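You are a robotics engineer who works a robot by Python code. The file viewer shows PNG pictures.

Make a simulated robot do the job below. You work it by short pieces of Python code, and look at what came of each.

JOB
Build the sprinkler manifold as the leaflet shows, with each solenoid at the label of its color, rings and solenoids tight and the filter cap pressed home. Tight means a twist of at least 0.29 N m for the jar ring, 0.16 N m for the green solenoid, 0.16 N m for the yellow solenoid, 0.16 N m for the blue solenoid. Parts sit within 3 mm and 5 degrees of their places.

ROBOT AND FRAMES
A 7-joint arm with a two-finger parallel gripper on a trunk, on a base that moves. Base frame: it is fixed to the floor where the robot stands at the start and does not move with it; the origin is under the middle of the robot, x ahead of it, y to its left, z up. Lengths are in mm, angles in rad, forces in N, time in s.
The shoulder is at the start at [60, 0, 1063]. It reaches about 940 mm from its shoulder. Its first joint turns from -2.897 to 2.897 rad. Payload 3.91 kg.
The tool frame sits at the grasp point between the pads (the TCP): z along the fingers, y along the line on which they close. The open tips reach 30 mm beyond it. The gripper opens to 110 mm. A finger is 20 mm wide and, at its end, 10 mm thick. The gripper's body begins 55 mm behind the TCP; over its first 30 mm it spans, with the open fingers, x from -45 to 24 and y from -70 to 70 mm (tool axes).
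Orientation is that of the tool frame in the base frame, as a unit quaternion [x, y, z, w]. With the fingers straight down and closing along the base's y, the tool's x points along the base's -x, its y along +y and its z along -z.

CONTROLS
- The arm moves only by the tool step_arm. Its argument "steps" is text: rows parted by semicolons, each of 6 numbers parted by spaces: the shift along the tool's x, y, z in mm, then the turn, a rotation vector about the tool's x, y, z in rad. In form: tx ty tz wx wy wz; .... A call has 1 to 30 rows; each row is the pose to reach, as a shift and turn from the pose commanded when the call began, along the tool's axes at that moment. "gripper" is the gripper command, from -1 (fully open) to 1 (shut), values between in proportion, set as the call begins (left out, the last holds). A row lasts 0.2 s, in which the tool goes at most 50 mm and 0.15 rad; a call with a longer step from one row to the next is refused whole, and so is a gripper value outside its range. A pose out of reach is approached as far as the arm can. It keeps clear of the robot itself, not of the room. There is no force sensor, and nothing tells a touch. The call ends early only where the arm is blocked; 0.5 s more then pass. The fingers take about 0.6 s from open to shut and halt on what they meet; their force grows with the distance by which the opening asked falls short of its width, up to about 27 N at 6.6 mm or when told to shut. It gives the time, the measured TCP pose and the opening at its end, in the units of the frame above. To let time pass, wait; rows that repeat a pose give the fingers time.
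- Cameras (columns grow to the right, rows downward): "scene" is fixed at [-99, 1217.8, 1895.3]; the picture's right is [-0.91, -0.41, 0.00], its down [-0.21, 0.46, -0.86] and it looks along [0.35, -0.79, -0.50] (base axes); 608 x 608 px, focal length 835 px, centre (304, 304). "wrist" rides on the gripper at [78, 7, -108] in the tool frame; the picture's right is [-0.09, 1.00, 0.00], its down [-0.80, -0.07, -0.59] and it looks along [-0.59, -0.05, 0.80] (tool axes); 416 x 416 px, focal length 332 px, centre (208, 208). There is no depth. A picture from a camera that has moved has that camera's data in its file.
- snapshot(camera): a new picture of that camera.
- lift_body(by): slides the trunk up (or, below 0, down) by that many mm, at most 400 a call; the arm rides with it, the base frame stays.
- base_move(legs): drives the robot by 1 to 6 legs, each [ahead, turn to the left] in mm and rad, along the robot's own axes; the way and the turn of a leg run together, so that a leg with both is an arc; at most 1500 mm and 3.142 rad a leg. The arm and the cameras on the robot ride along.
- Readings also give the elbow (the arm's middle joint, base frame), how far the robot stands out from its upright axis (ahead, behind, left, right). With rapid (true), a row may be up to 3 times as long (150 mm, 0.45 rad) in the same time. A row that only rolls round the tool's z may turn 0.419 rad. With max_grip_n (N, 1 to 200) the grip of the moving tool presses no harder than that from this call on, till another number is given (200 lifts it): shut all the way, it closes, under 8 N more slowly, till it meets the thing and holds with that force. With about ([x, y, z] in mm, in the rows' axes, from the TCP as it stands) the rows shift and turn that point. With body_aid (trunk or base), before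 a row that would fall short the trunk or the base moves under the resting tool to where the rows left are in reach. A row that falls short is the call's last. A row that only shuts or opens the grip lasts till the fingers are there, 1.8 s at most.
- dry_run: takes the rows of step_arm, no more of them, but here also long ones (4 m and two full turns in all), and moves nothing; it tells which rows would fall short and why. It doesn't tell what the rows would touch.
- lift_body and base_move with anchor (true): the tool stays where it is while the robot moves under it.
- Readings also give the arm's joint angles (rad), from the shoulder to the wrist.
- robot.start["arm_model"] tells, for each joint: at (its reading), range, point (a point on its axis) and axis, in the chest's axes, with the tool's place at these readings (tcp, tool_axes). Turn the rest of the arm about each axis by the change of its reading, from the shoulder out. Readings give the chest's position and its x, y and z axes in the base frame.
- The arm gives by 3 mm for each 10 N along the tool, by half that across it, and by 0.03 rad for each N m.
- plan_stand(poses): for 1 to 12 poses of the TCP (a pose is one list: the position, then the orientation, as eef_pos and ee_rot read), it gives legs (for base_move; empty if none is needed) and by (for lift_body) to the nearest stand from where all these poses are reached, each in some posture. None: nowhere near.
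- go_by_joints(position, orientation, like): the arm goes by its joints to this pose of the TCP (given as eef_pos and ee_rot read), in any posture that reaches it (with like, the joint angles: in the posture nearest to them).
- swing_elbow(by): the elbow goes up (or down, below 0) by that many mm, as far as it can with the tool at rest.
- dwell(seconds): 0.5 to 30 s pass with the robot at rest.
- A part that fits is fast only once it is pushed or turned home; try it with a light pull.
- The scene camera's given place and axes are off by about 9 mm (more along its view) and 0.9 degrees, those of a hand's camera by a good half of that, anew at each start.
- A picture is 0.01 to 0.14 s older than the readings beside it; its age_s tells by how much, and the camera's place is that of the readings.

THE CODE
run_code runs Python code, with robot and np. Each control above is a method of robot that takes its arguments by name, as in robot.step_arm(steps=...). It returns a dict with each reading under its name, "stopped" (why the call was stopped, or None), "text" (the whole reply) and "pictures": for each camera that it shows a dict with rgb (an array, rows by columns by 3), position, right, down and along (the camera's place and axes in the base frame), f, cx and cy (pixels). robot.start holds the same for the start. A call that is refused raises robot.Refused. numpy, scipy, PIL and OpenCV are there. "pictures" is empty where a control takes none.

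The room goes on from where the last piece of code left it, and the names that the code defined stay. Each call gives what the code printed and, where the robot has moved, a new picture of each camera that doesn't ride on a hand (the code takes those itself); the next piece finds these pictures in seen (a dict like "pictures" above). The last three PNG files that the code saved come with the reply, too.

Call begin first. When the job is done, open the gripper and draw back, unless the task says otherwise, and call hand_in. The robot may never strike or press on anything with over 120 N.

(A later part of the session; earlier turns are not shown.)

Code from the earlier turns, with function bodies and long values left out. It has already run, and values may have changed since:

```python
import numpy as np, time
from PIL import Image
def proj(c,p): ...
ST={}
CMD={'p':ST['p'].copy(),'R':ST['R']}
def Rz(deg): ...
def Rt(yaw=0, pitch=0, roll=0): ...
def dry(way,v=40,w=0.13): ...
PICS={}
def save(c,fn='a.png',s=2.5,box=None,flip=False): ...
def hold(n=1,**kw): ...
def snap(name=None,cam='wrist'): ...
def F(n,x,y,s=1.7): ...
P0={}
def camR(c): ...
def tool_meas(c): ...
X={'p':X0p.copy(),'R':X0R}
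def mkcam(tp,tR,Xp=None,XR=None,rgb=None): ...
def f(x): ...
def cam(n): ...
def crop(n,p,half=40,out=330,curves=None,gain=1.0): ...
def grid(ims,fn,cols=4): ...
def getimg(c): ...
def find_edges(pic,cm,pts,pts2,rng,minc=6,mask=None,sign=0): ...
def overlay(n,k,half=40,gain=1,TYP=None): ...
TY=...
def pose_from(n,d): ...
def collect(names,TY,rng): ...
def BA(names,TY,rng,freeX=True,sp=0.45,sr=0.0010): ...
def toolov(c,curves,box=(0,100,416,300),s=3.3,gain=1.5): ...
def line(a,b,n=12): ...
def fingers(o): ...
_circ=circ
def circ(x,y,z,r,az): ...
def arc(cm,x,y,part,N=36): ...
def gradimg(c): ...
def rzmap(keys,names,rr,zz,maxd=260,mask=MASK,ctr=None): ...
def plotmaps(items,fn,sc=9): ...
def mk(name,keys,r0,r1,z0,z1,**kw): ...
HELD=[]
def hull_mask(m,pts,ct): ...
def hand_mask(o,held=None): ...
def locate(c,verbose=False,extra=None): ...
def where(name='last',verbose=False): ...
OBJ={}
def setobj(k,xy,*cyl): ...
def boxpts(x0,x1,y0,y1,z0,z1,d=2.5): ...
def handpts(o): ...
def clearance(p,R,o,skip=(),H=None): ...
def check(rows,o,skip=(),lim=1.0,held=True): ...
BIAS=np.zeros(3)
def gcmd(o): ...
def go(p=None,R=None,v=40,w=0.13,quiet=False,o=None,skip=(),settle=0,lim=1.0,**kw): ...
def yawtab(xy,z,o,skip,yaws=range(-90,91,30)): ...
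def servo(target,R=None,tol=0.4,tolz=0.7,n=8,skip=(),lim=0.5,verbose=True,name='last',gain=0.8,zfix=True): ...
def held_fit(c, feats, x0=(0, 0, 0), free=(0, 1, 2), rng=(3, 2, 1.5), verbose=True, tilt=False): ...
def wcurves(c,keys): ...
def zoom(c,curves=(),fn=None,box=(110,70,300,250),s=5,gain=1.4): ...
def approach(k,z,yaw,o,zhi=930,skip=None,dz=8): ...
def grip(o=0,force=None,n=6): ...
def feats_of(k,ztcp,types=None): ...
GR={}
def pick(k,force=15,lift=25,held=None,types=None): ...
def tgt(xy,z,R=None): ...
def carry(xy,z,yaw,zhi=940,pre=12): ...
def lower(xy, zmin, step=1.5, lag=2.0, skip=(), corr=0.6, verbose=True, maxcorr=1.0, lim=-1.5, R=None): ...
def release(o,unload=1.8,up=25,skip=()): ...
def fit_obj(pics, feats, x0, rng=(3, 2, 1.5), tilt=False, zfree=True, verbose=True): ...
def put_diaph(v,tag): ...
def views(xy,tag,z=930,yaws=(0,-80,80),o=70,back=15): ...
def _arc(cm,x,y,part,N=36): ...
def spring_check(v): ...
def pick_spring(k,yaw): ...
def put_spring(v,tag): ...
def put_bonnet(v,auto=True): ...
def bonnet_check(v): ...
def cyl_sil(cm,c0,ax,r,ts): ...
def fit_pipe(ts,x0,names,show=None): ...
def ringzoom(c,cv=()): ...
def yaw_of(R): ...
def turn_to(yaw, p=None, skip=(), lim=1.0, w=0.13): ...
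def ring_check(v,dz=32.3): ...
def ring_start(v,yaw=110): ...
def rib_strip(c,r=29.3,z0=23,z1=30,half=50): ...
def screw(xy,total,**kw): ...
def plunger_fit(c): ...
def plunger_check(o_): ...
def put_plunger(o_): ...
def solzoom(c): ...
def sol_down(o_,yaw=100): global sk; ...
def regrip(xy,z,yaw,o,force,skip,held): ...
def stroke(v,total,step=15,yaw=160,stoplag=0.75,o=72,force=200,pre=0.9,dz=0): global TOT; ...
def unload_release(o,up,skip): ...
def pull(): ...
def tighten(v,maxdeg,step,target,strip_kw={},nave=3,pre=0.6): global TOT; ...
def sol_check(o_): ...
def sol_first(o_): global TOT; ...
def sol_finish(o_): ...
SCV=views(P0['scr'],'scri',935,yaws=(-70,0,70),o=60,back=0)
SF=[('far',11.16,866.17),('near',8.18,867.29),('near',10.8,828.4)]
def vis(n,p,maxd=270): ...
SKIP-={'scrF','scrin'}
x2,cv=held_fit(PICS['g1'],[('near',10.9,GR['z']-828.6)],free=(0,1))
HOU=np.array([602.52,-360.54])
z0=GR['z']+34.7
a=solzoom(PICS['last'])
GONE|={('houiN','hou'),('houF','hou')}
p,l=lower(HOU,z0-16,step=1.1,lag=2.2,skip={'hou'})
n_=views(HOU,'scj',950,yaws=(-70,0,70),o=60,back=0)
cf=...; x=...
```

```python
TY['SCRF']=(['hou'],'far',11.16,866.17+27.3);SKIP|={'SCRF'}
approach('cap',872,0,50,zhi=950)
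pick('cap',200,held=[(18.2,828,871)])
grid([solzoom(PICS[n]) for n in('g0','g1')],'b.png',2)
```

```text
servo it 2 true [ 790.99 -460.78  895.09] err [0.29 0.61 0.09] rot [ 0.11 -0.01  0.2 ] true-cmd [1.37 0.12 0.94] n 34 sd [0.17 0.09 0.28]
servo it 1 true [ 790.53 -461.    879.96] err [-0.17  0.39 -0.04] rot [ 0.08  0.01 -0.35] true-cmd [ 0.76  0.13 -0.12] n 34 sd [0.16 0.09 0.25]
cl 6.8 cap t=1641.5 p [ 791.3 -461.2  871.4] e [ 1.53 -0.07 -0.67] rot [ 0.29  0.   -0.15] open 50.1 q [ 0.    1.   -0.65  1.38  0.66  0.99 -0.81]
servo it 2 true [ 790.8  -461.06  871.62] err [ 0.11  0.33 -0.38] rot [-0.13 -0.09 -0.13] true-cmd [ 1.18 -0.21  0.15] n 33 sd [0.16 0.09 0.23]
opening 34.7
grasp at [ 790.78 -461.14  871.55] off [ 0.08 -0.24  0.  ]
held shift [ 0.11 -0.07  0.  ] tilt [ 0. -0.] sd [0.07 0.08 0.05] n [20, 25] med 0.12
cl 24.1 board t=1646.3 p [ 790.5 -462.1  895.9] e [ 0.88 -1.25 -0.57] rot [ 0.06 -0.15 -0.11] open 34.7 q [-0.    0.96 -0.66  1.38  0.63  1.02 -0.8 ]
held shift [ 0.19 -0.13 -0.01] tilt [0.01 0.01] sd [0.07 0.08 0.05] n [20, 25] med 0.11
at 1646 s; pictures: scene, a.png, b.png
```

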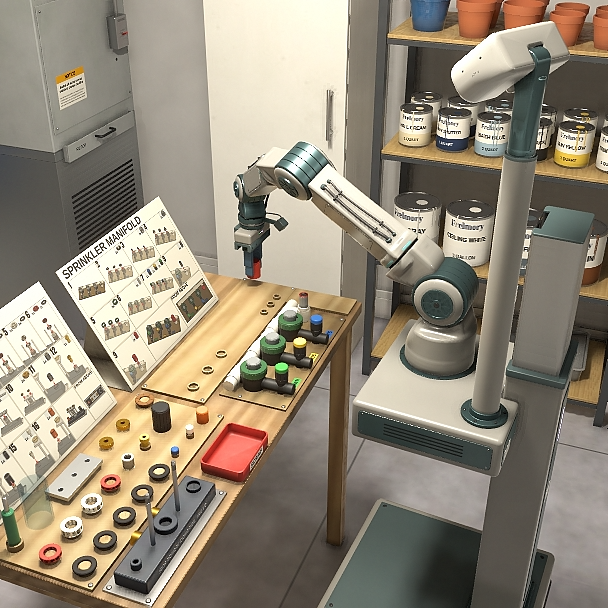

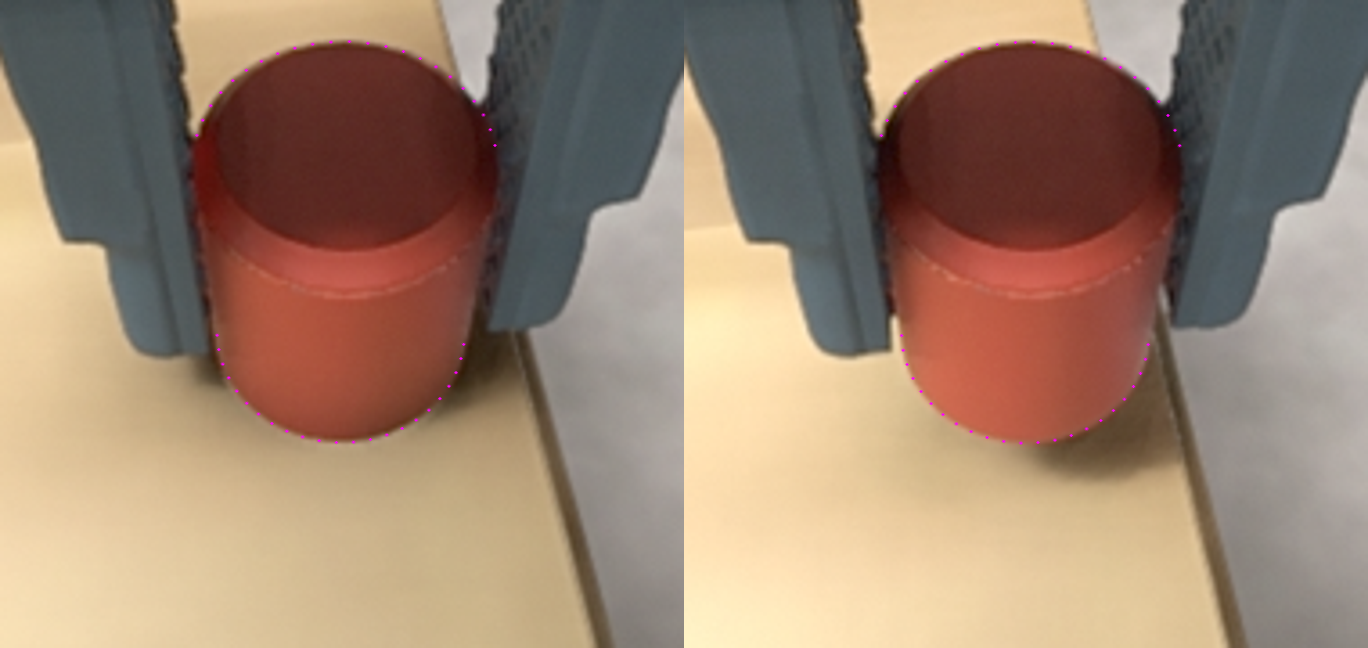

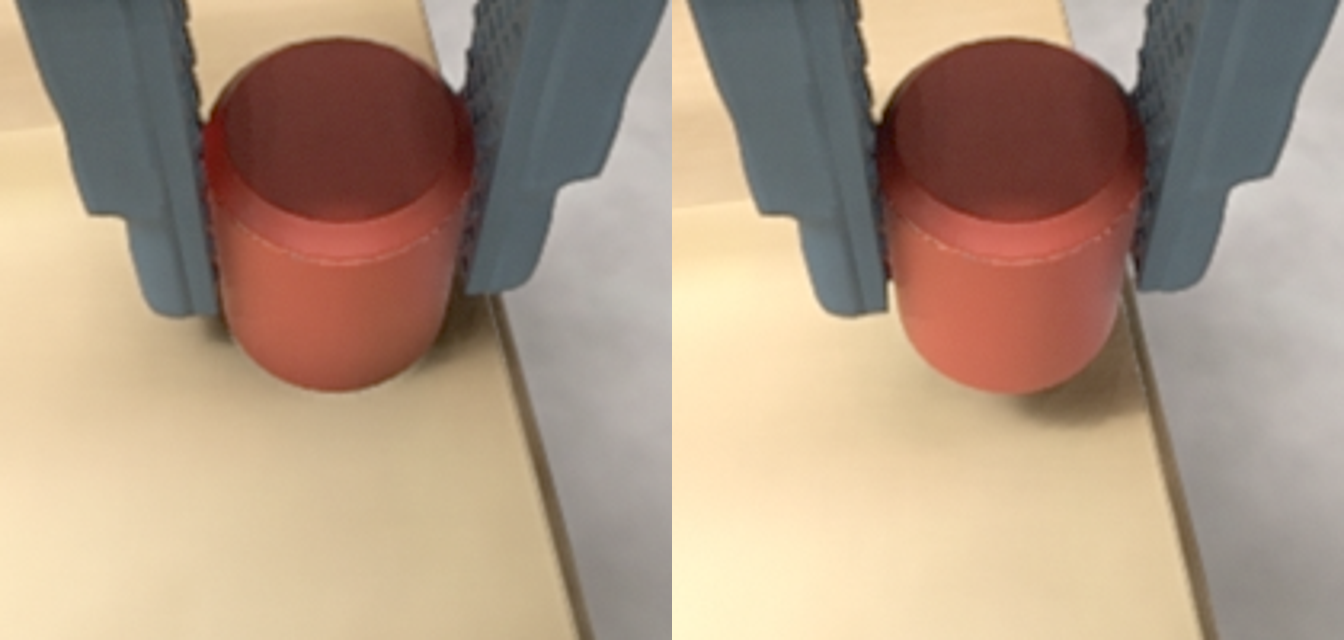

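```python
GR['x']=np.array([0.13,-0.1,0,0,0])
def nvis(p,R,o):
    cm=mkcam(np.array(p,float),R);m=hand_mask(o);n=0
    for t,(mem,part,r,z) in TY.items():
        if t in SKIP: continue
        for k in mem:
            if k in GONE or (t,k) in GONE: continue
            pts=circ(*P0[k][:2],z,r,arc(cm,*P0[k][:2],part))
            if ((pts-cm['position'])@cm['along']).min()<50: continue
            q=proj(cm,pts);ok=(q>4).all(1)&(q<412).all(1);qi=np.clip(q.astype(int),0,415);n+=(ok&(m[qi[:,1],qi[:,0]]==0)).sum()
    return int(n)
tab={y:(nvis(np.r_[HOU,940],Rt(y),35),nvis(np.r_[HOU,905],Rt(y),35)) for y in range(-120,121,15)};print(tab)
yb=max(tab,key=lambda y:min(tab[y]));print(yb)
z0=GR['z']+34.7;sk={'hou','SCR'}
carry(HOU,z0+36,yb,zhi=968,pre=10)
a=solzoom(PICS['last'])
p,l=lower(HOU,z0+4,step=3,lag=2.2,skip=sk,verbose=False);print(p,l);assert l<2.2
servo(tgt(HOU,z0+3),Rt(yb),tol=0.4,tolz=1.2,skip=sk)
p,l=lower(HOU,z0-9,step=1.1,lag=2.4,skip=sk)
print('depth',z0-p[2])
grid([a,solzoom(PICS['last'])],'a.png',2)
```

```text
{-120: (47, 44), -105: (41, 43), -90: (39, 40), -75: (28, 31), -60: (22, 24), -45: (16, 17), -30: (23, 17), -15: (29, 22), 0: (28, 22), 15: (31, 27), 30: (49, 42), 45: (50, 40), 60: (56, 40), 75: (62, 44), 90: (31, 34), 105: (10, 15), 120: (5, 3)}
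-120
servo it 0 true [ 602.47 -360.63  951.06] err [-0.07  0.07 -1.19] rot [ 0.08 -0.15  0.08] true-cmd [-0.07  0.07 -1.19] n 47 sd [0.21 0.13 0.36]
servo it 3 true [ 602.54 -360.74  942.53] err [-0.01 -0.03  0.28] rot [ 0.02 -0.11  0.09] true-cmd [ 0.47 -1.07 -0.72] n 47 sd [0.2  0.12 0.36]
[ 602.26 -360.71  910.25] -0.009508246787845565
servo it 0 true [ 602.27 -360.71  910.27] err [-0.27 -0.    1.02] rot [ 0.04 -0.11  0.08] true-cmd [ 0.29 -0.5  -0.7 ] n 45 sd [0.21 0.11 0.34]
  z 909.06 lag -0.12 xyerr [-0.2   0.02] cmdxy [-0.4   0.49] rot [ 0.07 -0.1   0.09] o 34.7
  z 908.34 lag 0.26 xyerr [0.03 0.21] cmdxy [-0.27  0.48] rot [ 0.02 -0.07  0.08] o 34.7
  z 906.87 lag -0.11 xyerr [-0.17  0.19] cmdxy [-0.29  0.36] rot [ 0.01 -0.06  0.06] o 34.7
  z 905.54 lag -0.34 xyerr [0.22 0.57] cmdxy [-0.19  0.24] rot [ 0.05 -0.07  0.11] o 34.7
  z 905.18 lag 0.40 xyerr [ 0.37 -0.57] cmdxy [-0.32 -0.1 ] rot [ 0.12 -0.12  0.14] o 34.7
  z 903.61 lag -0.07 xyerr [ 0.22 -0.4 ] cmdxy [-0.54  0.24] rot [ 0.05 -0.06  0.07] o 34.7
  z 903.33 lag 0.74 xyerr [ 0.32 -0.34] cmdxy [-0.68  0.48] rot [ 0.04 -0.06  0.06] o 34.7
  z 902.15 lag 0.67 xyerr [-0.1   0.81] cmdxy [-0.87  0.69] rot [ 0.05 -0.13  0.12] o 34.7
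  z 899.77 lag -0.61 xyerr [-0.01  0.13] cmdxy [-0.81  0.2 ] rot [ 0.04 -0.06  0.12] o 34.7
  z 899.75 lag 0.47 xyerr [-0.12 -0.23] cmdxy [-0.81  0.12] rot [ 0.06 -0.15  0.06] o 34.7
  z 899.60 lag 1.42 xyerr [-0.4  0.1] cmdxy [-0.73  0.26] rot [-0.07 -0.12  0.12] o 34.7
  z 899.37 lag 2.29 xyerr [-0.44  0.2 ] cmdxy [-0.49  0.2 ] rot [-0.04  0.08  0.06] o 34.7
  z 899.44 lag 3.46 xyerr [-0.36 -0.01] cmdxy [-0.23  0.08] rot [ 0.07  0.08 -0.  ] o 34.7
depth 6.8084622736946585
at 1668 s; pictures: scene, a.png
```

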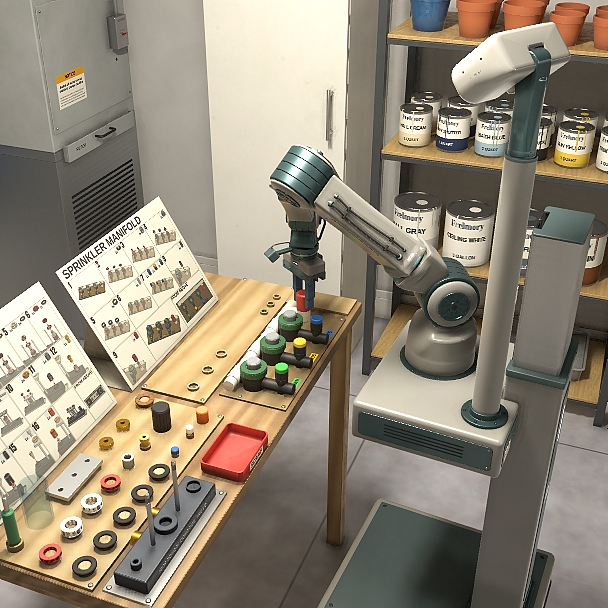

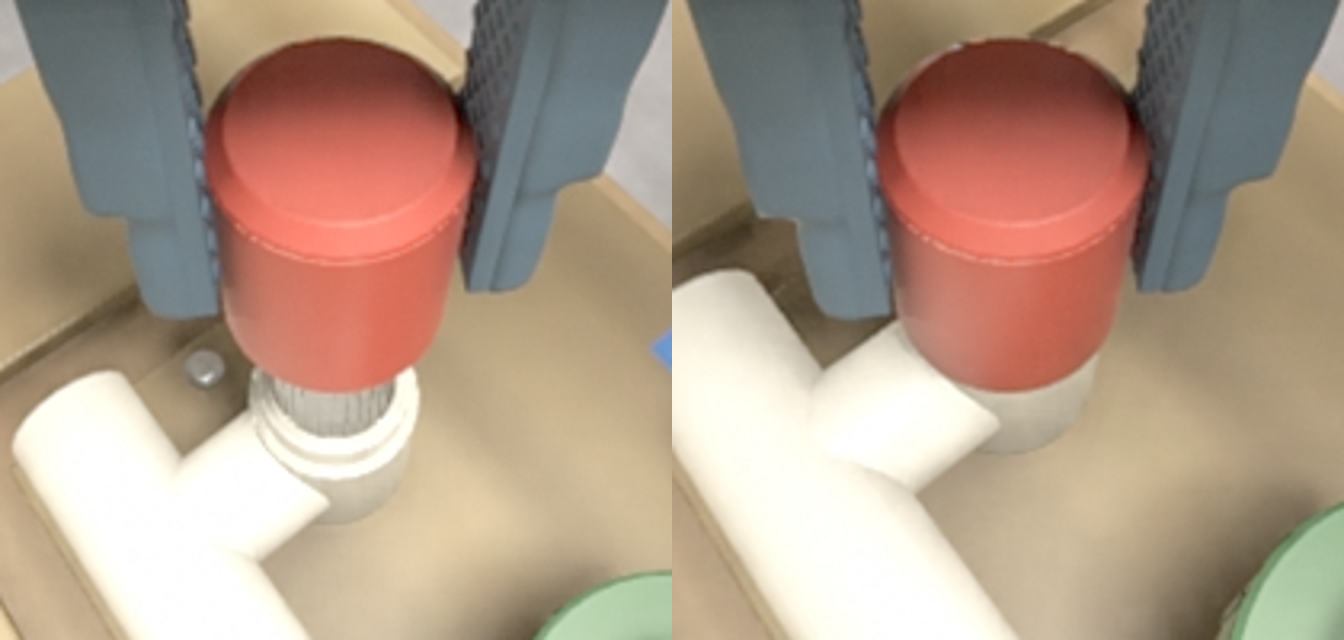

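```python
def capslip():
    x,cv=held_fit(PICS['last'],GR['feats'],x0=(0.15,-0.1,0),free=(2,),verbose=False);return x[2]
for i in range(7):
    BIAS[:]=[0,0,where()[0][2]-CMD['p'][2]]
    try: go(CMD['p']+[0,0,-1.1],quiet=True,settle=1,skip=sk)
    finally: BIAS[:]=0
    p,Rm=where();print('z %.2f lag %.1f slip %.2f'%(p[2],p[2]-CMD['p'][2],capslip()),p[:2]-HOU,np.degrees((Rm*CMD['R'].inv()).as_rotvec()),ST['open'])
Image.fromarray(solzoom(PICS['last'])).save('a.png')
```

```text
z 899.39 lag 3.8 slip 0.24 [-0.33 -0.19] [ 0.07  0.08 -0.  ] 34.7
z 899.39 lag 4.9 slip 0.23 [-0.29 -0.17] [ 0.07  0.06 -0.01] 34.7
z 899.35 lag 6.0 slip 0.10 [-0.35 -0.1 ] [ 0.05 -0.07  0.01] 34.7
z 899.34 lag 7.1 slip 0.09 [-0.28 -0.14] [ 0.05 -0.07 -0.  ] 34.8
z 899.29 lag 8.1 slip 0.01 [-0.29 -0.12] [ 0.06 -0.09 -0.01] 35.1
z 899.77 lag 9.7 slip 0.02 [-0.02  0.01] [ 0.01 -0.13  0.02] 35.1
z 899.74 lag 10.8 slip -0.03 [ 0.01 -0.01] [ 0.01 -0.15  0.01] 35.0
at 1672 s; pictures: scene, a.png
```

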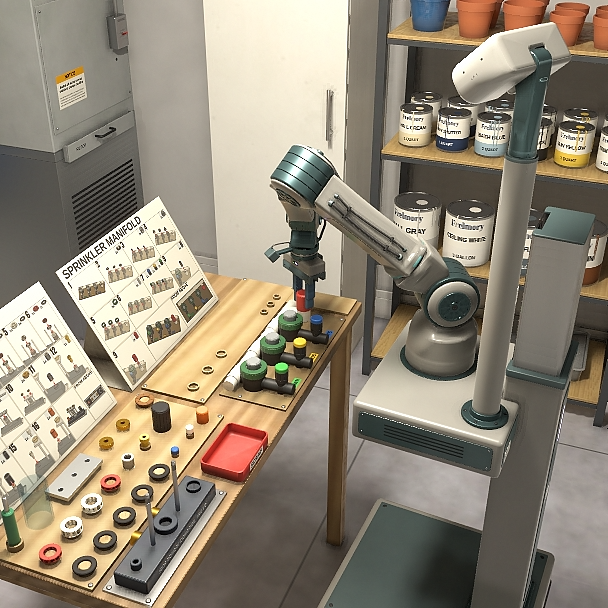

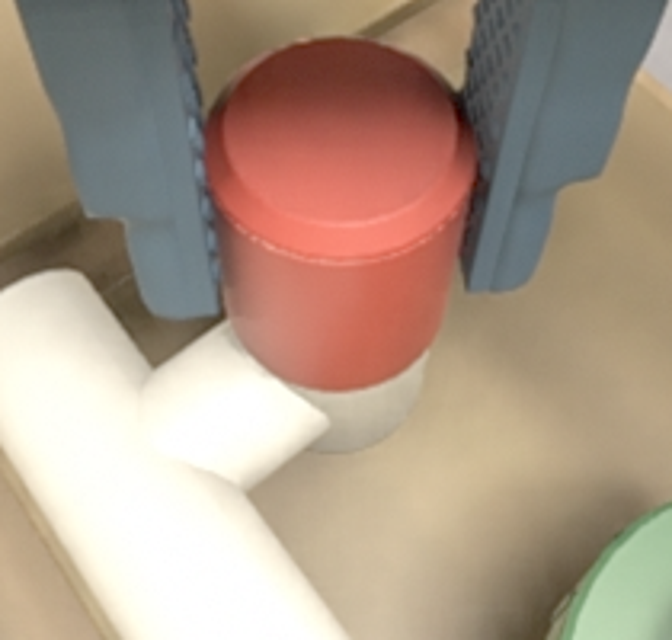

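```python
zc=where()[0][2]
BIAS[:]=[0,0,10]
go(np.r_[CMD['p'][:2],zc],v=2,quiet=True,settle=1,skip=sk);BIAS[:]=0
p0_,_=where();print('unloaded',p0_)
for i in range(3):
    go(CMD['p']+[0,0,0.9],quiet=True,settle=1,skip=sk);p,_=where();print('cmd %.2f true %.2f slip %.2f'%(CMD['p'][2],p[2],capslip()))
```

```text
unloaded [ 602.7  -360.41  900.13]
cmd 900.64 true 900.10 slip -0.08
cmd 901.54 true 900.12 slip -0.04
cmd 902.44 true 900.13 slip -0.08
at 1675 s; pictures: scene
```

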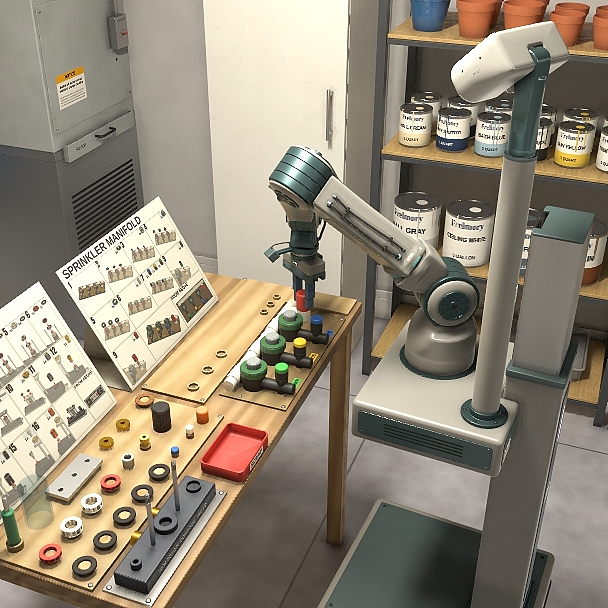

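```python
go(CMD['p']+[0,0,0.9],quiet=True,settle=1,skip=sk);p,_=where();print('cmd %.2f true %.2f slip %.2f'%(CMD['p'][2],p[2],capslip()))
BIAS[:]=[0,0,10]
go(np.r_[CMD['p'][:2],zc-10],v=2,quiet=True,settle=3,skip=sk);p,_=where();print('pressed: cmd %.2f true %.2f slip %.2f'%(CMD['p'][2],p[2],capslip()))
go(np.r_[CMD['p'][:2],zc-0.5],v=2,quiet=True,settle=1,skip=sk);BIAS[:]=0
hold(4,gripper=gcmd(50));HELD[:]=[];assert ST['open']>48
go(CMD['p']+[0,0,60],v=8,settle=1,skip=sk);setobj('CAP',HOU,(18,899))
n_=views(HOU,'capj',955,yaws=(-100,-20,70),o=70,back=0)
x,cf=fit_obj([PICS[n] for n in n_],[('far',17.65,869.34+28),('near',17.8,827.74+28)],HOU,rng=(2,1.5,1.0),tilt=True)
grid([crop(n,np.r_[HOU,870],62,440,cf(PICS[n]),1.2) for n in n_],'a.png',3)
```

```text
cmd 903.34 true 903.60 slip -0.03
pressed: cmd 889.74 true 898.97 slip -0.07
cl 20.7 pipe t=1681.9 p [ 602.5 -360.2  958.3] e [ 0.19  0.42 -0.94] rot [-0.04 -0.16  0.16] open 50.1 q [-0.68  0.75 -1.32  2.16  0.91  0.99  0.91]
obj xy [ 602.81 -360.74] shift [ 0.29 -0.2   0.1 ] tilt [-0.17 -0.42] sd [0.06 0.06 0.12] [0.21 0.19] n 134 med 0.19
at 1686 s; pictures: scene, a.png
```

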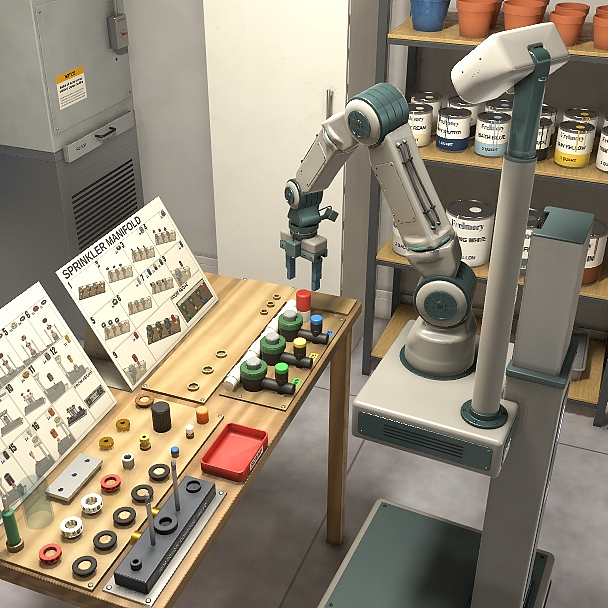

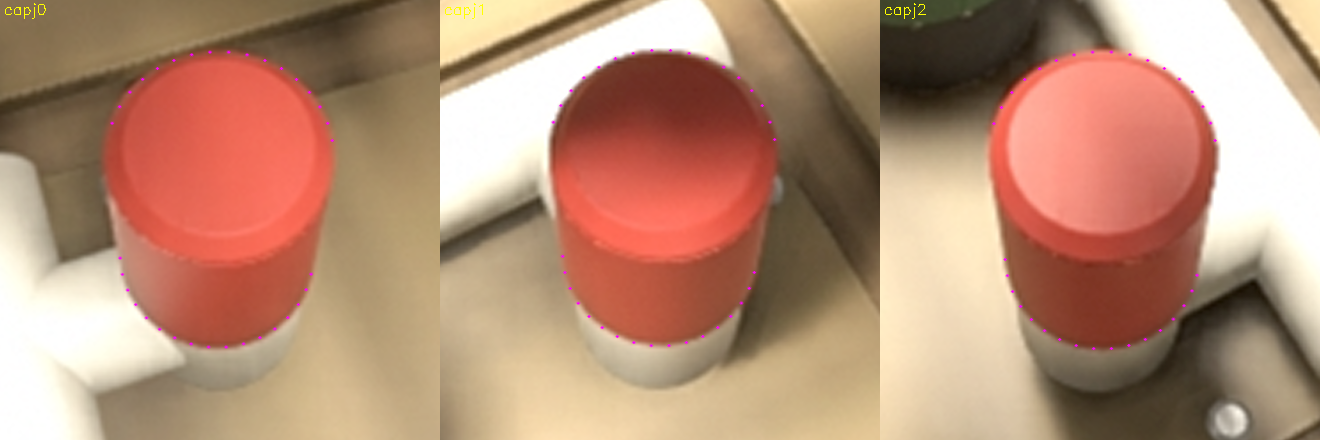

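```python
sk={'hou','SCR','CAP'}
turn_to(70,np.r_[HOU,955]);go(np.r_[HOU,915],o=50,v=10,settle=2,quiet=True,skip=sk,lim=0) if False else None
go(np.r_[HOU,955],Rt(70),o=50,settle=2,quiet=True)
go(np.r_[HOU,912],v=8,settle=1,quiet=True);servo(np.r_[HOU,912],Rt(70),tol=0.7,tolz=1,n=3)
go(CMD['p']+[0,0,-12],v=4,settle=1,quiet=True);servo(np.r_[HOU,900],Rt(70),tol=0.5,tolz=0.6,gain=0.6)
def dither(zc,seq=(0.5,1.0,1.5,1.2,1.5,1.2,1.6,1.3,1.6,1.3,1.6)):
    out=[]
    for d in seq:
        go(np.r_[CMD['p'][:2],zc+d],quiet=True,settle=1,skip=sk);out.append(where()[0][2])
    go(np.r_[CMD['p'][:2],zc],quiet=True,settle=1,skip=sk);out.append(where()[0][2])
    return np.array(out)
zc0=CMD['p'][2];B=[]
for rep in range(3):
    z_=where()[0][2];o=dither(zc0);B.append(np.mean(o[2:-1])-zc0-1.43);print('open hand: rise',o-z_,'bias %.2f'%B[-1])
```

```text
servo it 1 true [ 602.79 -360.68  912.47] err [ 0.27 -0.14  0.47] rot [ 0.12 -0.19 -0.14] true-cmd [ 0.49 -0.17 -0.34] n 49 sd [0.12 0.22 0.33]
servo it 0 true [ 602.3  -360.62  899.6 ] err [-0.22 -0.08 -0.4 ] rot [ 0.07 -0.11 -0.13] true-cmd [ 0.01 -0.11 -1.21] n 37 sd [0.13 0.23 0.34]
open hand: rise [ 0.05  0.13  1.52  1.52  1.51  1.49  2.33  2.3   2.36  2.35  1.46 -0.17] bias -0.75
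open hand: rise [0.47 1.05 2.51 2.53 2.49 2.5  2.51 2.51 2.5  1.1  1.01 0.14] bias -0.61
open hand: rise [0.81 0.94 1.8  1.87 1.85 1.82 1.86 1.88 1.86 1.79 1.8  1.25] bias -0.83
at 1709 s; pictures: scene
```

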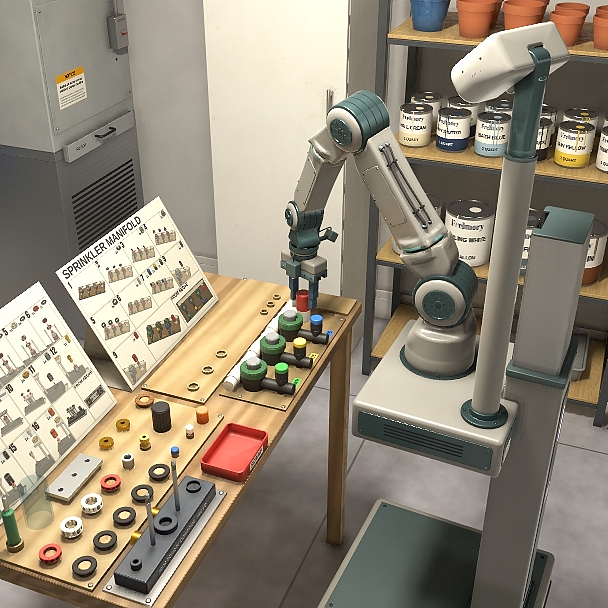

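```python
grip(0,200,7);HELD[:]=[(18.2,0,44)];p,_=where();zg=p[2];print(p,CMD['p'])
GR['feats']=[('far',17.65,zg-869.34-28.1),('near',17.8,zg-827.74-28.1)];s0=capslip()
zc0=zg+0.73-0.2
for rep in range(2):
    o=dither(zc0);print('gripped: rise',o-zg,'slip',capslip()-s0)
```

```text
opening 35.1
[ 602.79 -361.46  900.65] [ 602.3  -360.51  900.81]
gripped: rise [0.02 0.02 0.04 0.04 0.05 0.05 0.03 0.03 0.04 0.04 0.03 0.04] slip -0.0034570005080496458
gripped: rise [ 0.04  0.03  0.02  0.03  0.02  0.04  1.45  1.33  1.32  1.33  1.31 -0.49] slip -0.028970193274013845
at 1724 s; pictures: scene
```

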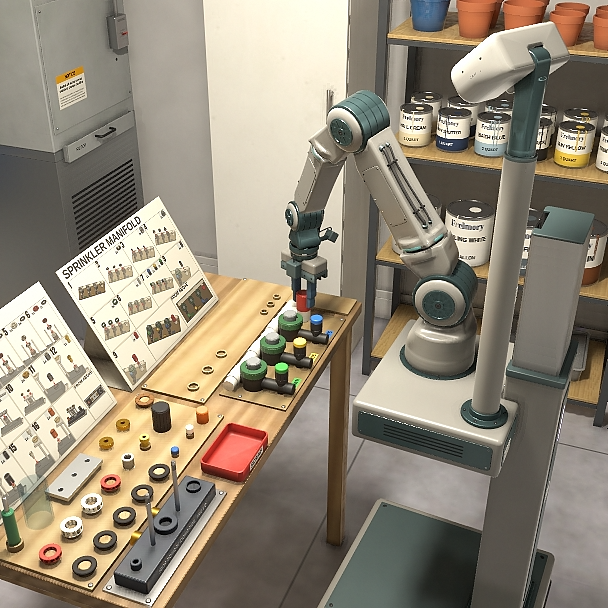

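```python
def zread(): c=PICS['last'];return tool_meas(c)[0][2]
zz_=[];
for d in (0.5,1.0,1.5,1.0,0.5,0,0.5,1.0,1.5,0.5,0,-0.5,-1.0,-1.5,-2.0,-2.5,-3.0):
    go(np.r_[CMD['p'][:2],zc0+d],quiet=True,settle=1,skip=sk);p,_=where();print('cmd %.2f vis %.2f read %.2f'%(CMD['p'][2],p[2],zread()),p[:2]-HOU)
for i in range(9):
    BIAS[:]=[0,0,899.5-CMD['p'][2]]
    try: go(CMD['p']+[0,0,-1.4],quiet=True,settle=1,skip=sk)
    finally: BIAS[:]=0
    p,Rm=where();sl=capslip()-s0;print('cmd %.2f vis %.2f read %.2f force~%.0f slip %.2f'%(CMD['p'][2],p[2],zread(),(p[2]-CMD['p'][2]+0.73)/0.3,sl),p[:2]-HOU,ST['open'])
    if sl<-1.5: break
Image.fromarray(solzoom(PICS['last'])).save('a.png')
```

```text
cmd 901.68 vis 900.14 read 900.18 [-0.78  0.05]
cmd 902.18 vis 901.56 read 901.87 [-0.59 -0.38]
cmd 902.68 vis 901.53 read 901.82 [-0.5  -0.39]
cmd 902.18 vis 901.49 read 901.77 [-0.55 -0.37]
cmd 901.68 vis 901.49 read 901.77 [-0.54 -0.37]
cmd 901.18 vis 901.48 read 901.77 [-0.53 -0.37]
cmd 901.68 vis 901.53 read 901.82 [-0.54 -0.39]
cmd 902.18 vis 901.50 read 901.82 [-0.53 -0.37]
cmd 902.68 vis 901.77 read 901.83 [-0.32 -0.77]
cmd 901.68 vis 901.03 read 900.92 [ 0.57 -0.7 ]
cmd 901.18 vis 900.62 read 900.63 [ 0.3  -0.95]
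cmd 900.68 vis 900.61 read 900.63 [ 0.31 -0.93]
cmd 900.18 vis 900.53 read 900.54 [ 0.36 -0.98]
cmd 899.68 vis 900.52 read 900.54 [ 0.35 -0.96]
cmd 899.18 vis 900.54 read 900.54 [ 0.36 -0.97]
cmd 898.68 vis 900.55 read 900.54 [ 0.37 -0.96]
cmd 898.18 vis 900.49 read 900.50 [ 0.3  -0.96]
cmd 896.78 vis 899.88 read 900.01 force~13 slip -0.00 [ 0.01 -0.61] 35.1
cmd 895.38 vis 899.82 read 899.97 force~17 slip 0.00 [-0.03 -0.61] 35.1
cmd 893.98 vis 899.85 read 899.97 force~22 slip -0.01 [-0.02 -0.65] 35.1
cmd 892.58 vis 899.82 read 899.92 force~27 slip 0.00 [-0.05 -0.66] 35.1
cmd 891.18 vis 899.83 read 899.95 force~31 slip -0.01 [-0.01 -0.66] 35.1
cmd 889.78 vis 899.76 read 899.92 force~36 slip -0.05 [ 0.01 -0.68] 35.2
cmd 888.38 vis 898.44 read 898.62 force~36 slip -1.72 [ 0.11 -0.85] 35.0
at 1736 s; pictures: scene, a.png
```

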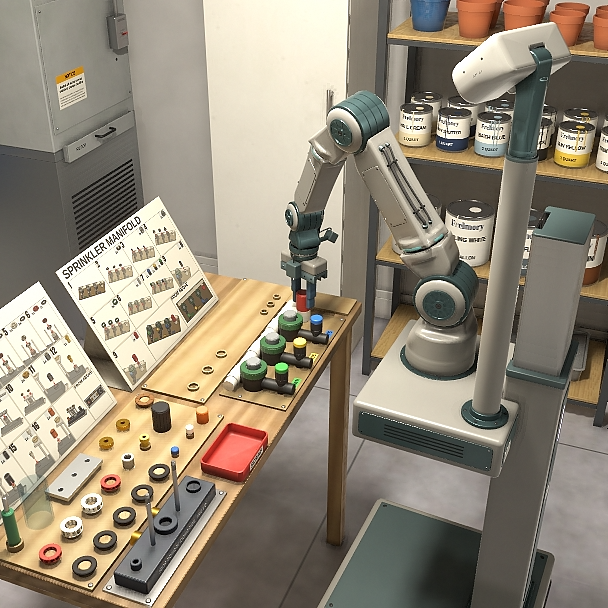

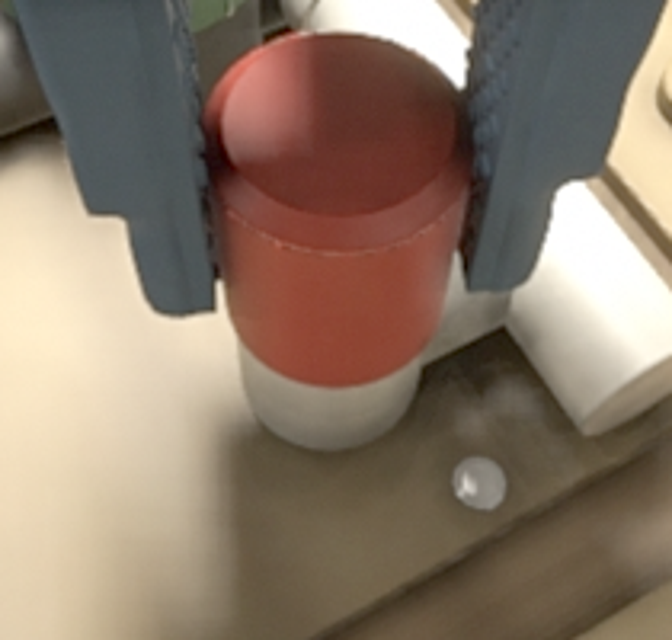

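```python
p,_=where();BIAS[:]=[0,0,10]
go(np.r_[CMD['p'][:2],p[2]-0.8],v=2,quiet=True,settle=1,skip=sk);BIAS[:]=0
hold(4,gripper=gcmd(52));HELD[:]=[];assert ST['open']>50
go(CMD['p']+[0,0,70],v=8,settle=1,skip=sk)
go([602,-470,975],Rt(90),o=110,settle=2)
Rs=Rt(90,45);camp=np.array([598,-575,895.]);ps=camp-Rs.apply(X['p']);print(ps,clearance(ps,Rs,110))
print(dry([(np.r_[ps[:2],975],Rs),(ps,Rs)]))
W=Rs.apply(handpts(110))+ps;print('lowest hand point',W[W[:,2].argmin()])
```

```text
cl 19.4 pipe t=1741.1 p [ 601.6 -361.3  966.2] e [-0.7  -0.79 -1.45] rot [ 0.22 -0.27 -0.28] open 52.2 q [-0.15  0.33 -0.56  2.15  0.27  0.72 -1.83]
cl 99.0  t=1742.6 p [ 600.4 -471.3  973.7] e [-1.6 -1.3 -1.3] rot [ 0.08 -0.24 -0.  ] open 109.3 q [ 0.15  0.42 -0.51  1.99  0.29  0.8  -2.41]
[ 607.67 -439.58  874.24] (np.float64(12.178817977284316), 'pipe')
every row is in reach
lowest hand point [ 552.67 -425.44  845.95]
at 1743 s; pictures: scene
```

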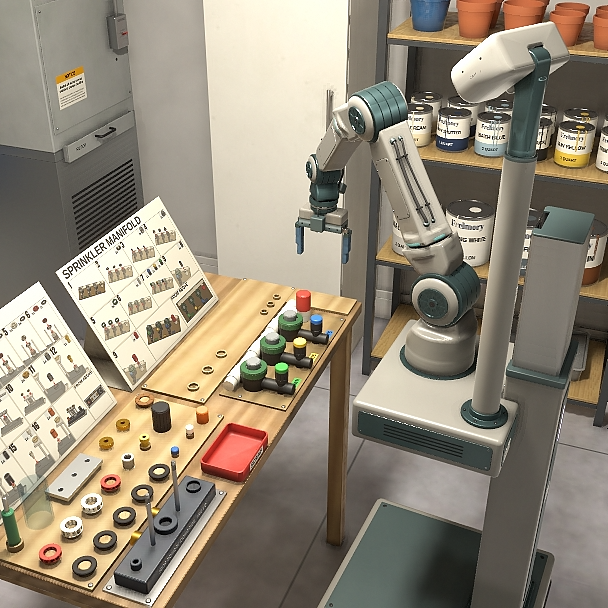

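```python
go(np.r_[ps[:2],975],Rs,settle=1);go(ps+[0,0,3],v=12,settle=2,lim=6)
where('side1',True)
az=np.linspace(0,6.28,60)
grid([crop('side1',np.r_[HOU,862],55,660,None,1.0),crop('side1',np.r_[HOU,862],55,660,[_circ(*HOU,856,17.8,az)[::2]],1.0)],'a.png',2)
save(PICS['side1'],'b.png',s=2.5,box=(0,0,416,280),flip=True)
```

```text
cl 99.0  t=1744.5 p [ 606.2 -438.9  975.4] e [-1.47  0.68  0.4 ] rot [ 0.15 -0.29  0.06] open 109.3 q [ 0.53  0.65 -0.29  1.75  0.67  1.48 -2.73]
cl 13.3 pipe t=1746.7 p [ 608.6 -439.5  876.6] e [ 0.93  0.08 -0.64] rot [ 0.26 -0.39  0.1 ] open 109.3 q [ 0.56  0.84 -0.25  1.75  0.73  1.33 -2.84]
  loc [ 608.52 -439.79  876.04] d [ 0.15 -0.01  0.07] sd [0.25 0.43 0.2 ] n 105 med 0.35
at 1747 s; pictures: scene, a.png, b.png
```

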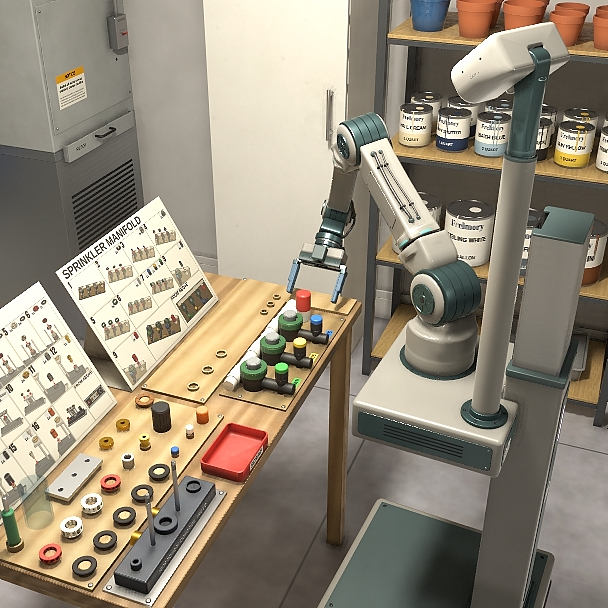

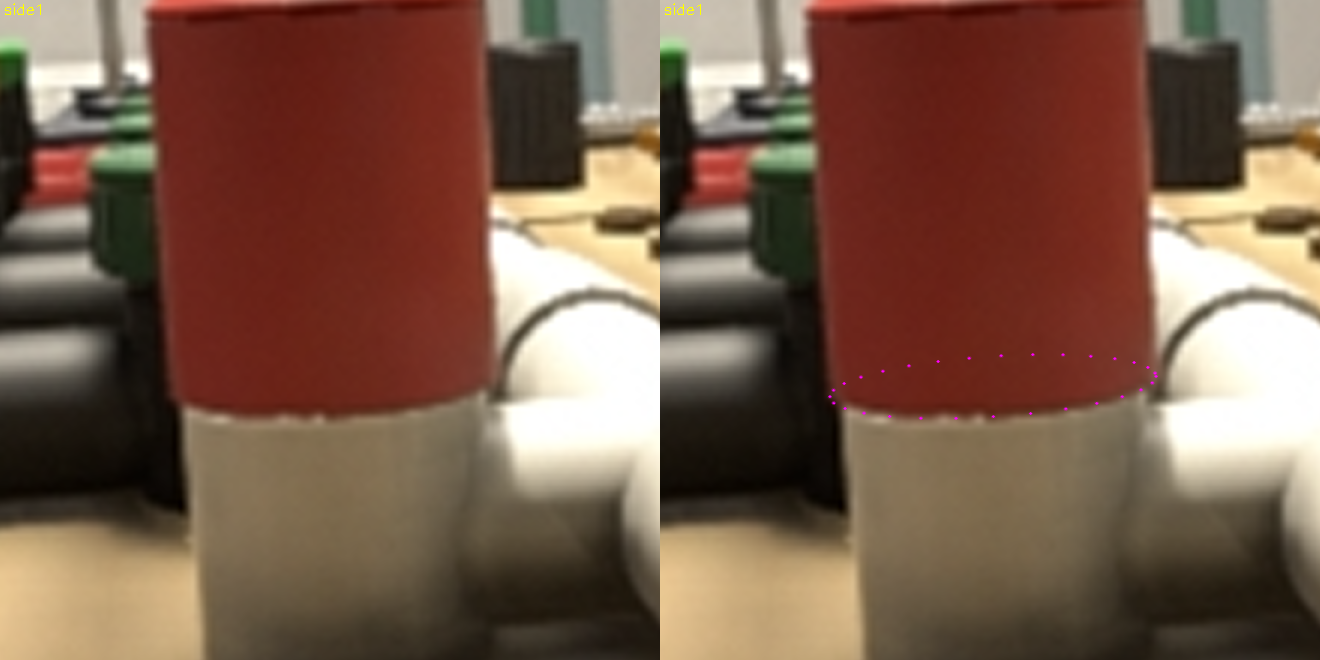

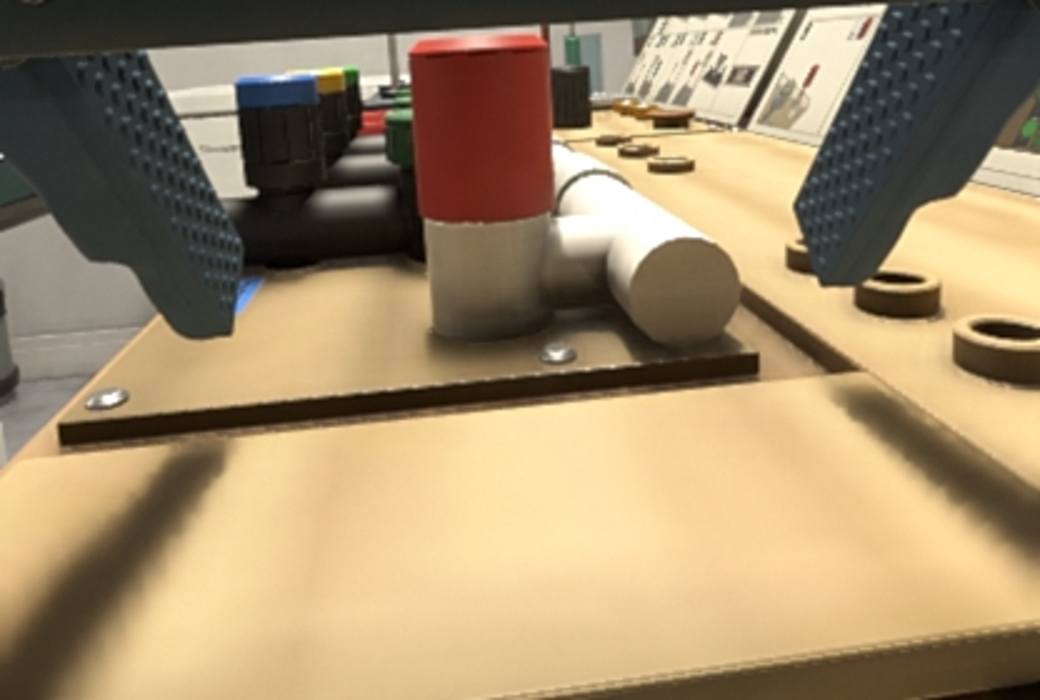

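```python
go(np.r_[ps[:2],975],v=15,settle=1,lim=6);go([602,-440,975],Rt(90),quiet=True);go([600,-360,975],Rt(0),o=72,settle=1)
def twist_test(k,z,o,skip,n=4):
    global sk
    sk=skip;xy=P0[k][:2];HELD[:]=[]
    go(np.r_[xy,955],Rt(5),o=o,settle=2,quiet=True)
    go(np.r_[xy,z+25],v=10,settle=1,quiet=True);servo(np.r_[xy,z+25],Rt(5),tol=0.9,tolz=1.2,n=2,verbose=False)
    go(CMD['p']+[0,0,-25],v=6,settle=1,quiet=True,lim=0.5);servo(np.r_[xy,z],Rt(5),tol=0.5,tolz=0.9,gain=0.6,verbose=False,lim=0)
    go(R=Rz(1)*CMD['R'],quiet=True,skip=sk);go(R=Rz(-1)*CMD['R'],quiet=True,skip=sk,settle=1)
    p,Rm=where();b=np.degrees((Rm*CMD['R'].inv()).as_rotvec())[2]
    grip(0,200,7);HELD[:]=[(30 if o>50 else 14.5,12,34 if o>50 else 49)];L=[]
    for i in range(n):
        go(R=Rz(-1)*CMD['R'],quiet=True,skip=sk,settle=1);p,Rm=where();L.append(np.degrees((Rm*CMD['R'].inv()).as_rotvec())[2])
    print(k,'free lag %.2f'%b,'lags',np.array(L),'twist ~%.2f N m'%(np.radians(np.mean(L[-2:])-b)/0.03))
    go(R=Rz(L[-1]-b-0.2)*CMD['R'],quiet=True,skip=sk,settle=1)
    hold(4,gripper=gcmd(o));HELD[:]=[];assert ST['open']>o-2
    go(np.r_[CMD['p'][:2],955],v=8,quiet=True,skip=sk,lim=0)
for i in (3,2,1): twist_test('v%d'%i,894.5,70,{s+str(i) for s in('v','D','S','B','R')})
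```

```text
cl 22.1 pipe t=1748.6 p [ 605.9 -440.8  973.7] e [-1.77 -1.22 -1.3 ] rot [ 0.15 -0.29  0.06] open 109.3 q [ 0.53  0.65 -0.29  1.75  0.67  1.47 -2.73]
cl 99.0  t=1753.5 p [ 599.5 -360.4  975. ] e [-0.5 -0.4  0. ] rot [-0.   -0.23 -0.23] open 72.4 q [-0.4   0.38 -0.86  2.15  0.42  0.77 -0.75]
opening 55.7
v3 free lag 0.18 lags [0.84 0.98 1.04 0.91] twist ~0.46 N m
opening 56.9
v2 free lag 0.09 lags [0.86 1.16 1.12 1.29] twist ~0.65 N m
opening 57.0
v1 free lag -0.02 lags [0.76 0.64 0.97 0.93] twist ~0.56 N m
at 1797 s; pictures: scene
```

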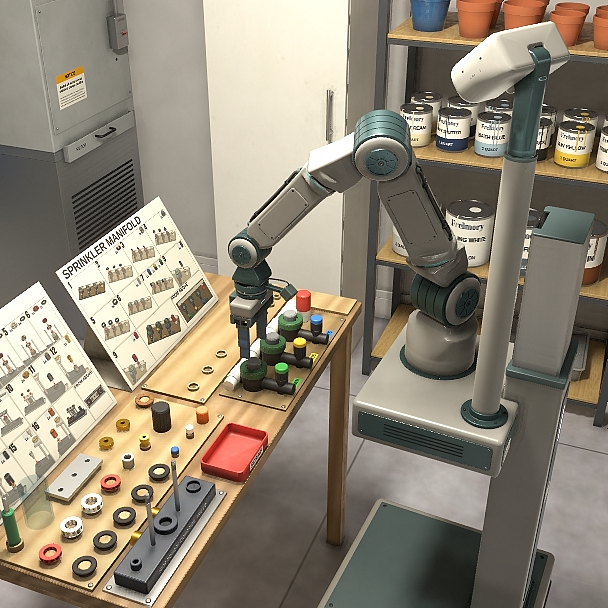

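```python
print(P0)
print(where())
print(list(OBJ.keys()) if isinstance(OBJ,dict) else OBJ)
```

```text
{'d1': array([700.36,  -0.08, 842.01]), 'd2': array([ 716.18, -105.29,  842.47]), 'd3': array([ 712.66, -290.92,  843.31]), 'scr': array([693.9 , -46.58, 862.87]), 'b1': array([772.31,   3.31, 844.76]), 'b2': array([781.56, -72.71, 846.11]), 'b3': array([ 779.16, -132.35,  842.88]), 'blue': array([ 717.71, -165.73,  858.6 ]), 'r1': array([ 783.62, -210.45,  836.62]), 'r2': array([ 784.88, -301.2 ,  835.39]), 'r3': array([ 769.12, -380.99,  837.2 ]), 'sp1': array([ 720.37, -231.85,  839.54]), 'sp2': array([ 706.89, -464.66,  835.55]), 'sp3': array([ 558.86, -463.78,  838.73]), 'p1': array([ 700.5 , -341.7 ,  849.38]), 'p2': array([ 702.62, -381.65,  848.67]), 'p3': array([ 704.6 , -421.67,  848.49]), 'cap': array([ 790.7 , -461.39,  863.06]), 'yel': array([ 666.31, -452.41,  856.73]), 'grn': array([ 618.29, -452.98,  857.6 ]), 'hou': array([ 602.49, -360.48,  855.84]), 'v1': array([587.37, -66.04, 865.31]), 'v2': array([ 592.74, -170.89,  865.03]), 'v3': array([ 598.12, -275.71,  864.65]), 'o1': array([522.49, -69.38, 859.75]), 'o2': array([ 527.97, -174.15,  858.75]), 'o3': array([ 533.26, -279.02,  858.41]), 'lawn': array([ 509.56, -108.04,  826.12]), 'beds': array([ 514.89, -212.87,  826.21]), 'pots': array([ 520.19, -317.61,  825.83]), 'wr1': array([703.72, -68.  , 832.2 ]), 'wr2': array([ 707.37, -135.99,  833.83])}
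(array([585.91, -65.76, 954.13]), Rotation.from_matrix(array([[-1.  , -0.03, -0.  ],
                            [-0.03,  1.  ,  0.  ],
                            [ 0.  ,  0.  , -1.  ]])))
['v1', 'v2', 'v3', 'o1', 'o2', 'o3', 'hou', 'wr1', 'wr2', 'pipe', 'outo1', 'outo2', 'outo3', 'houarm', 'wd1', 'D1', 'D2', 'D3', 'S1', 'S2', 'S3', 'B1', 'B2', 'B3', 'R1', 'R2', 'R3', 'wp1', 'Pl1', 'wp2', 'Pl2', 'wp3', 'Pl3', 'Sol3', 'Sol2', 'Sol1', 'SCR', 'CAP']
at 1797 s; pictures: none, as the robot has not moved
```

```python
print(OBJ['Sol1'],OBJ['Sol2'],OBJ['Sol3'])
for i in (1,2,3):
    twist_test('o%d'%i,905,38,{s+str(i) for s in('o','Pl','Sol')},n=3)
print(where()[0],ST['open'])
```

```text
[(np.float64(522.4925442493799), np.float64(-69.38438149097513), 14.2, 892.5)] [(np.float64(527.9685258418812), np.float64(-174.15160113920888), 14.2, 892.5)] [(np.float64(533.2573792529241), np.float64(-279.0199470804528), 14.2, 892)]
opening 27.0
o1 free lag 0.00 lags [0.88 0.97 0.75] twist ~0.50 N m
opening 27.1
o2 free lag 0.31 lags [0.65 0.72 0.76] twist ~0.25 N m
opening 26.7
o3 free lag 0.04 lags [0.84 1.15 0.96] twist ~0.59 N m
[ 533.41 -278.84  954.96] 37.6
at 1834 s; pictures: scene
```

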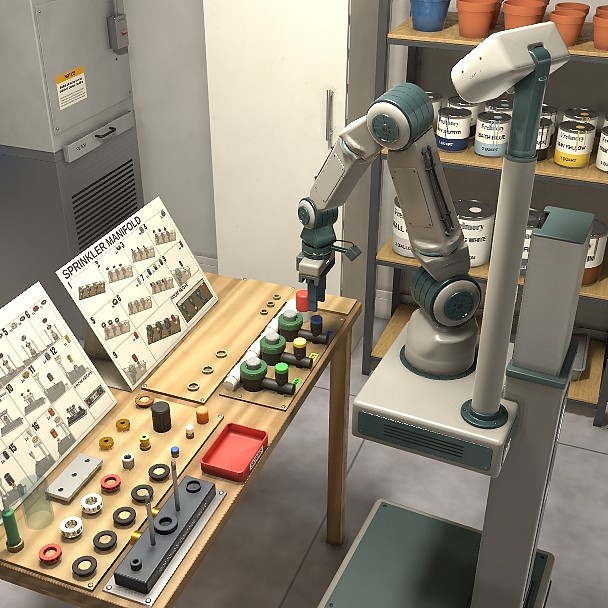

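```python
sk=set()
go([533,-279,1010],v=20,settle=1)
go([560,-220,1100],Rt(0),o=110,settle=3)
c=snap('fin');save(c,'a.png',flip=True)
print(where()[0],ST['open'])
```

```text
cl 99.0  t=1835.9 p [ 533.  -281.2 1010.4] e [ 0.  -2.2  0.4] rot [ 0.08 -0.17 -0.15] open 37.6 q [-0.96  0.02 -1.14  2.37  0.03  0.76 -0.27]
cl 99.0  t=1837.1 p [ 560.2 -220.2 1098.3] e [ 0.2 -0.2 -1.7] rot [ 0.34 -0.23  0.23] open 110.3 q [-1.04 -0.14 -0.94  2.16 -0.12  1.06  0.14]
[ 559.72 -220.42 1098.65] 110.3
at 1837 s; pictures: scene, a.png
```

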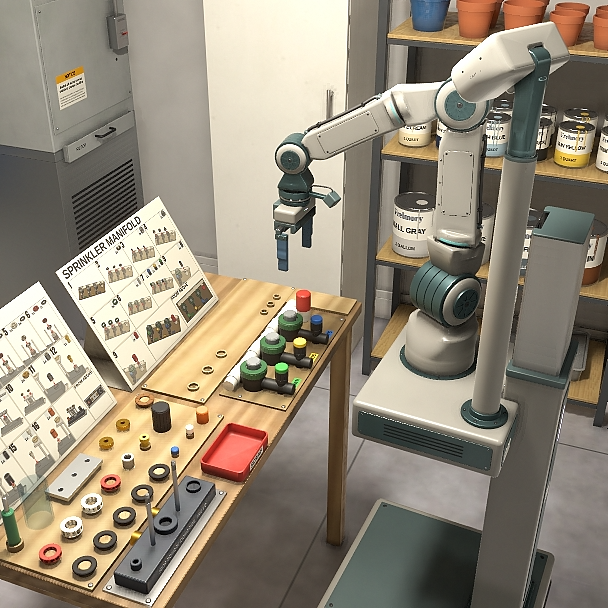

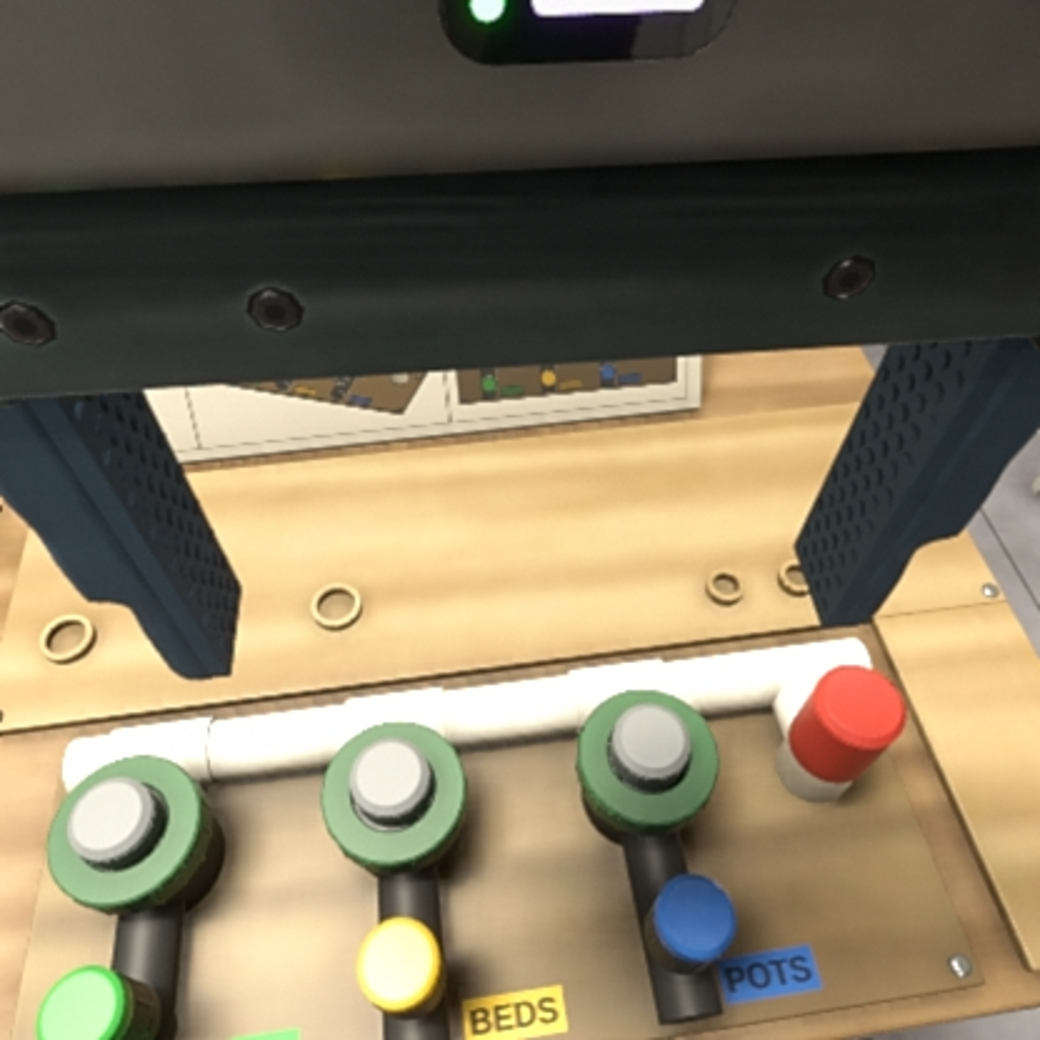

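```python
go([500,-200,1150],Rt(0),settle=3)
robot.dwell(seconds=2)
c=snap('fin2');save(c,'a.png',flip=True)
from PIL import Image
s=robot.snapshot(camera='scene')['pictures']['scene']['rgb']
Image.fromarray(s[190:420,50:360]).resize((1240,920),Image.LANCZOS).save('b.png')
print(where()[0],ST['open'])
```

```text
cl 99.0  t=1838.5 p [ 498.5 -200.2 1151.6] e [-1.5 -0.2  1.6] rot [ 0.34 -0.23  0.23] open 110.3 q [-1.01 -0.4  -0.68  2.19 -0.26  1.27  0.43]
[ 499.08 -200.43 1152.09] 110.3
at 1841 s; pictures: scene, a.png, b.png
```

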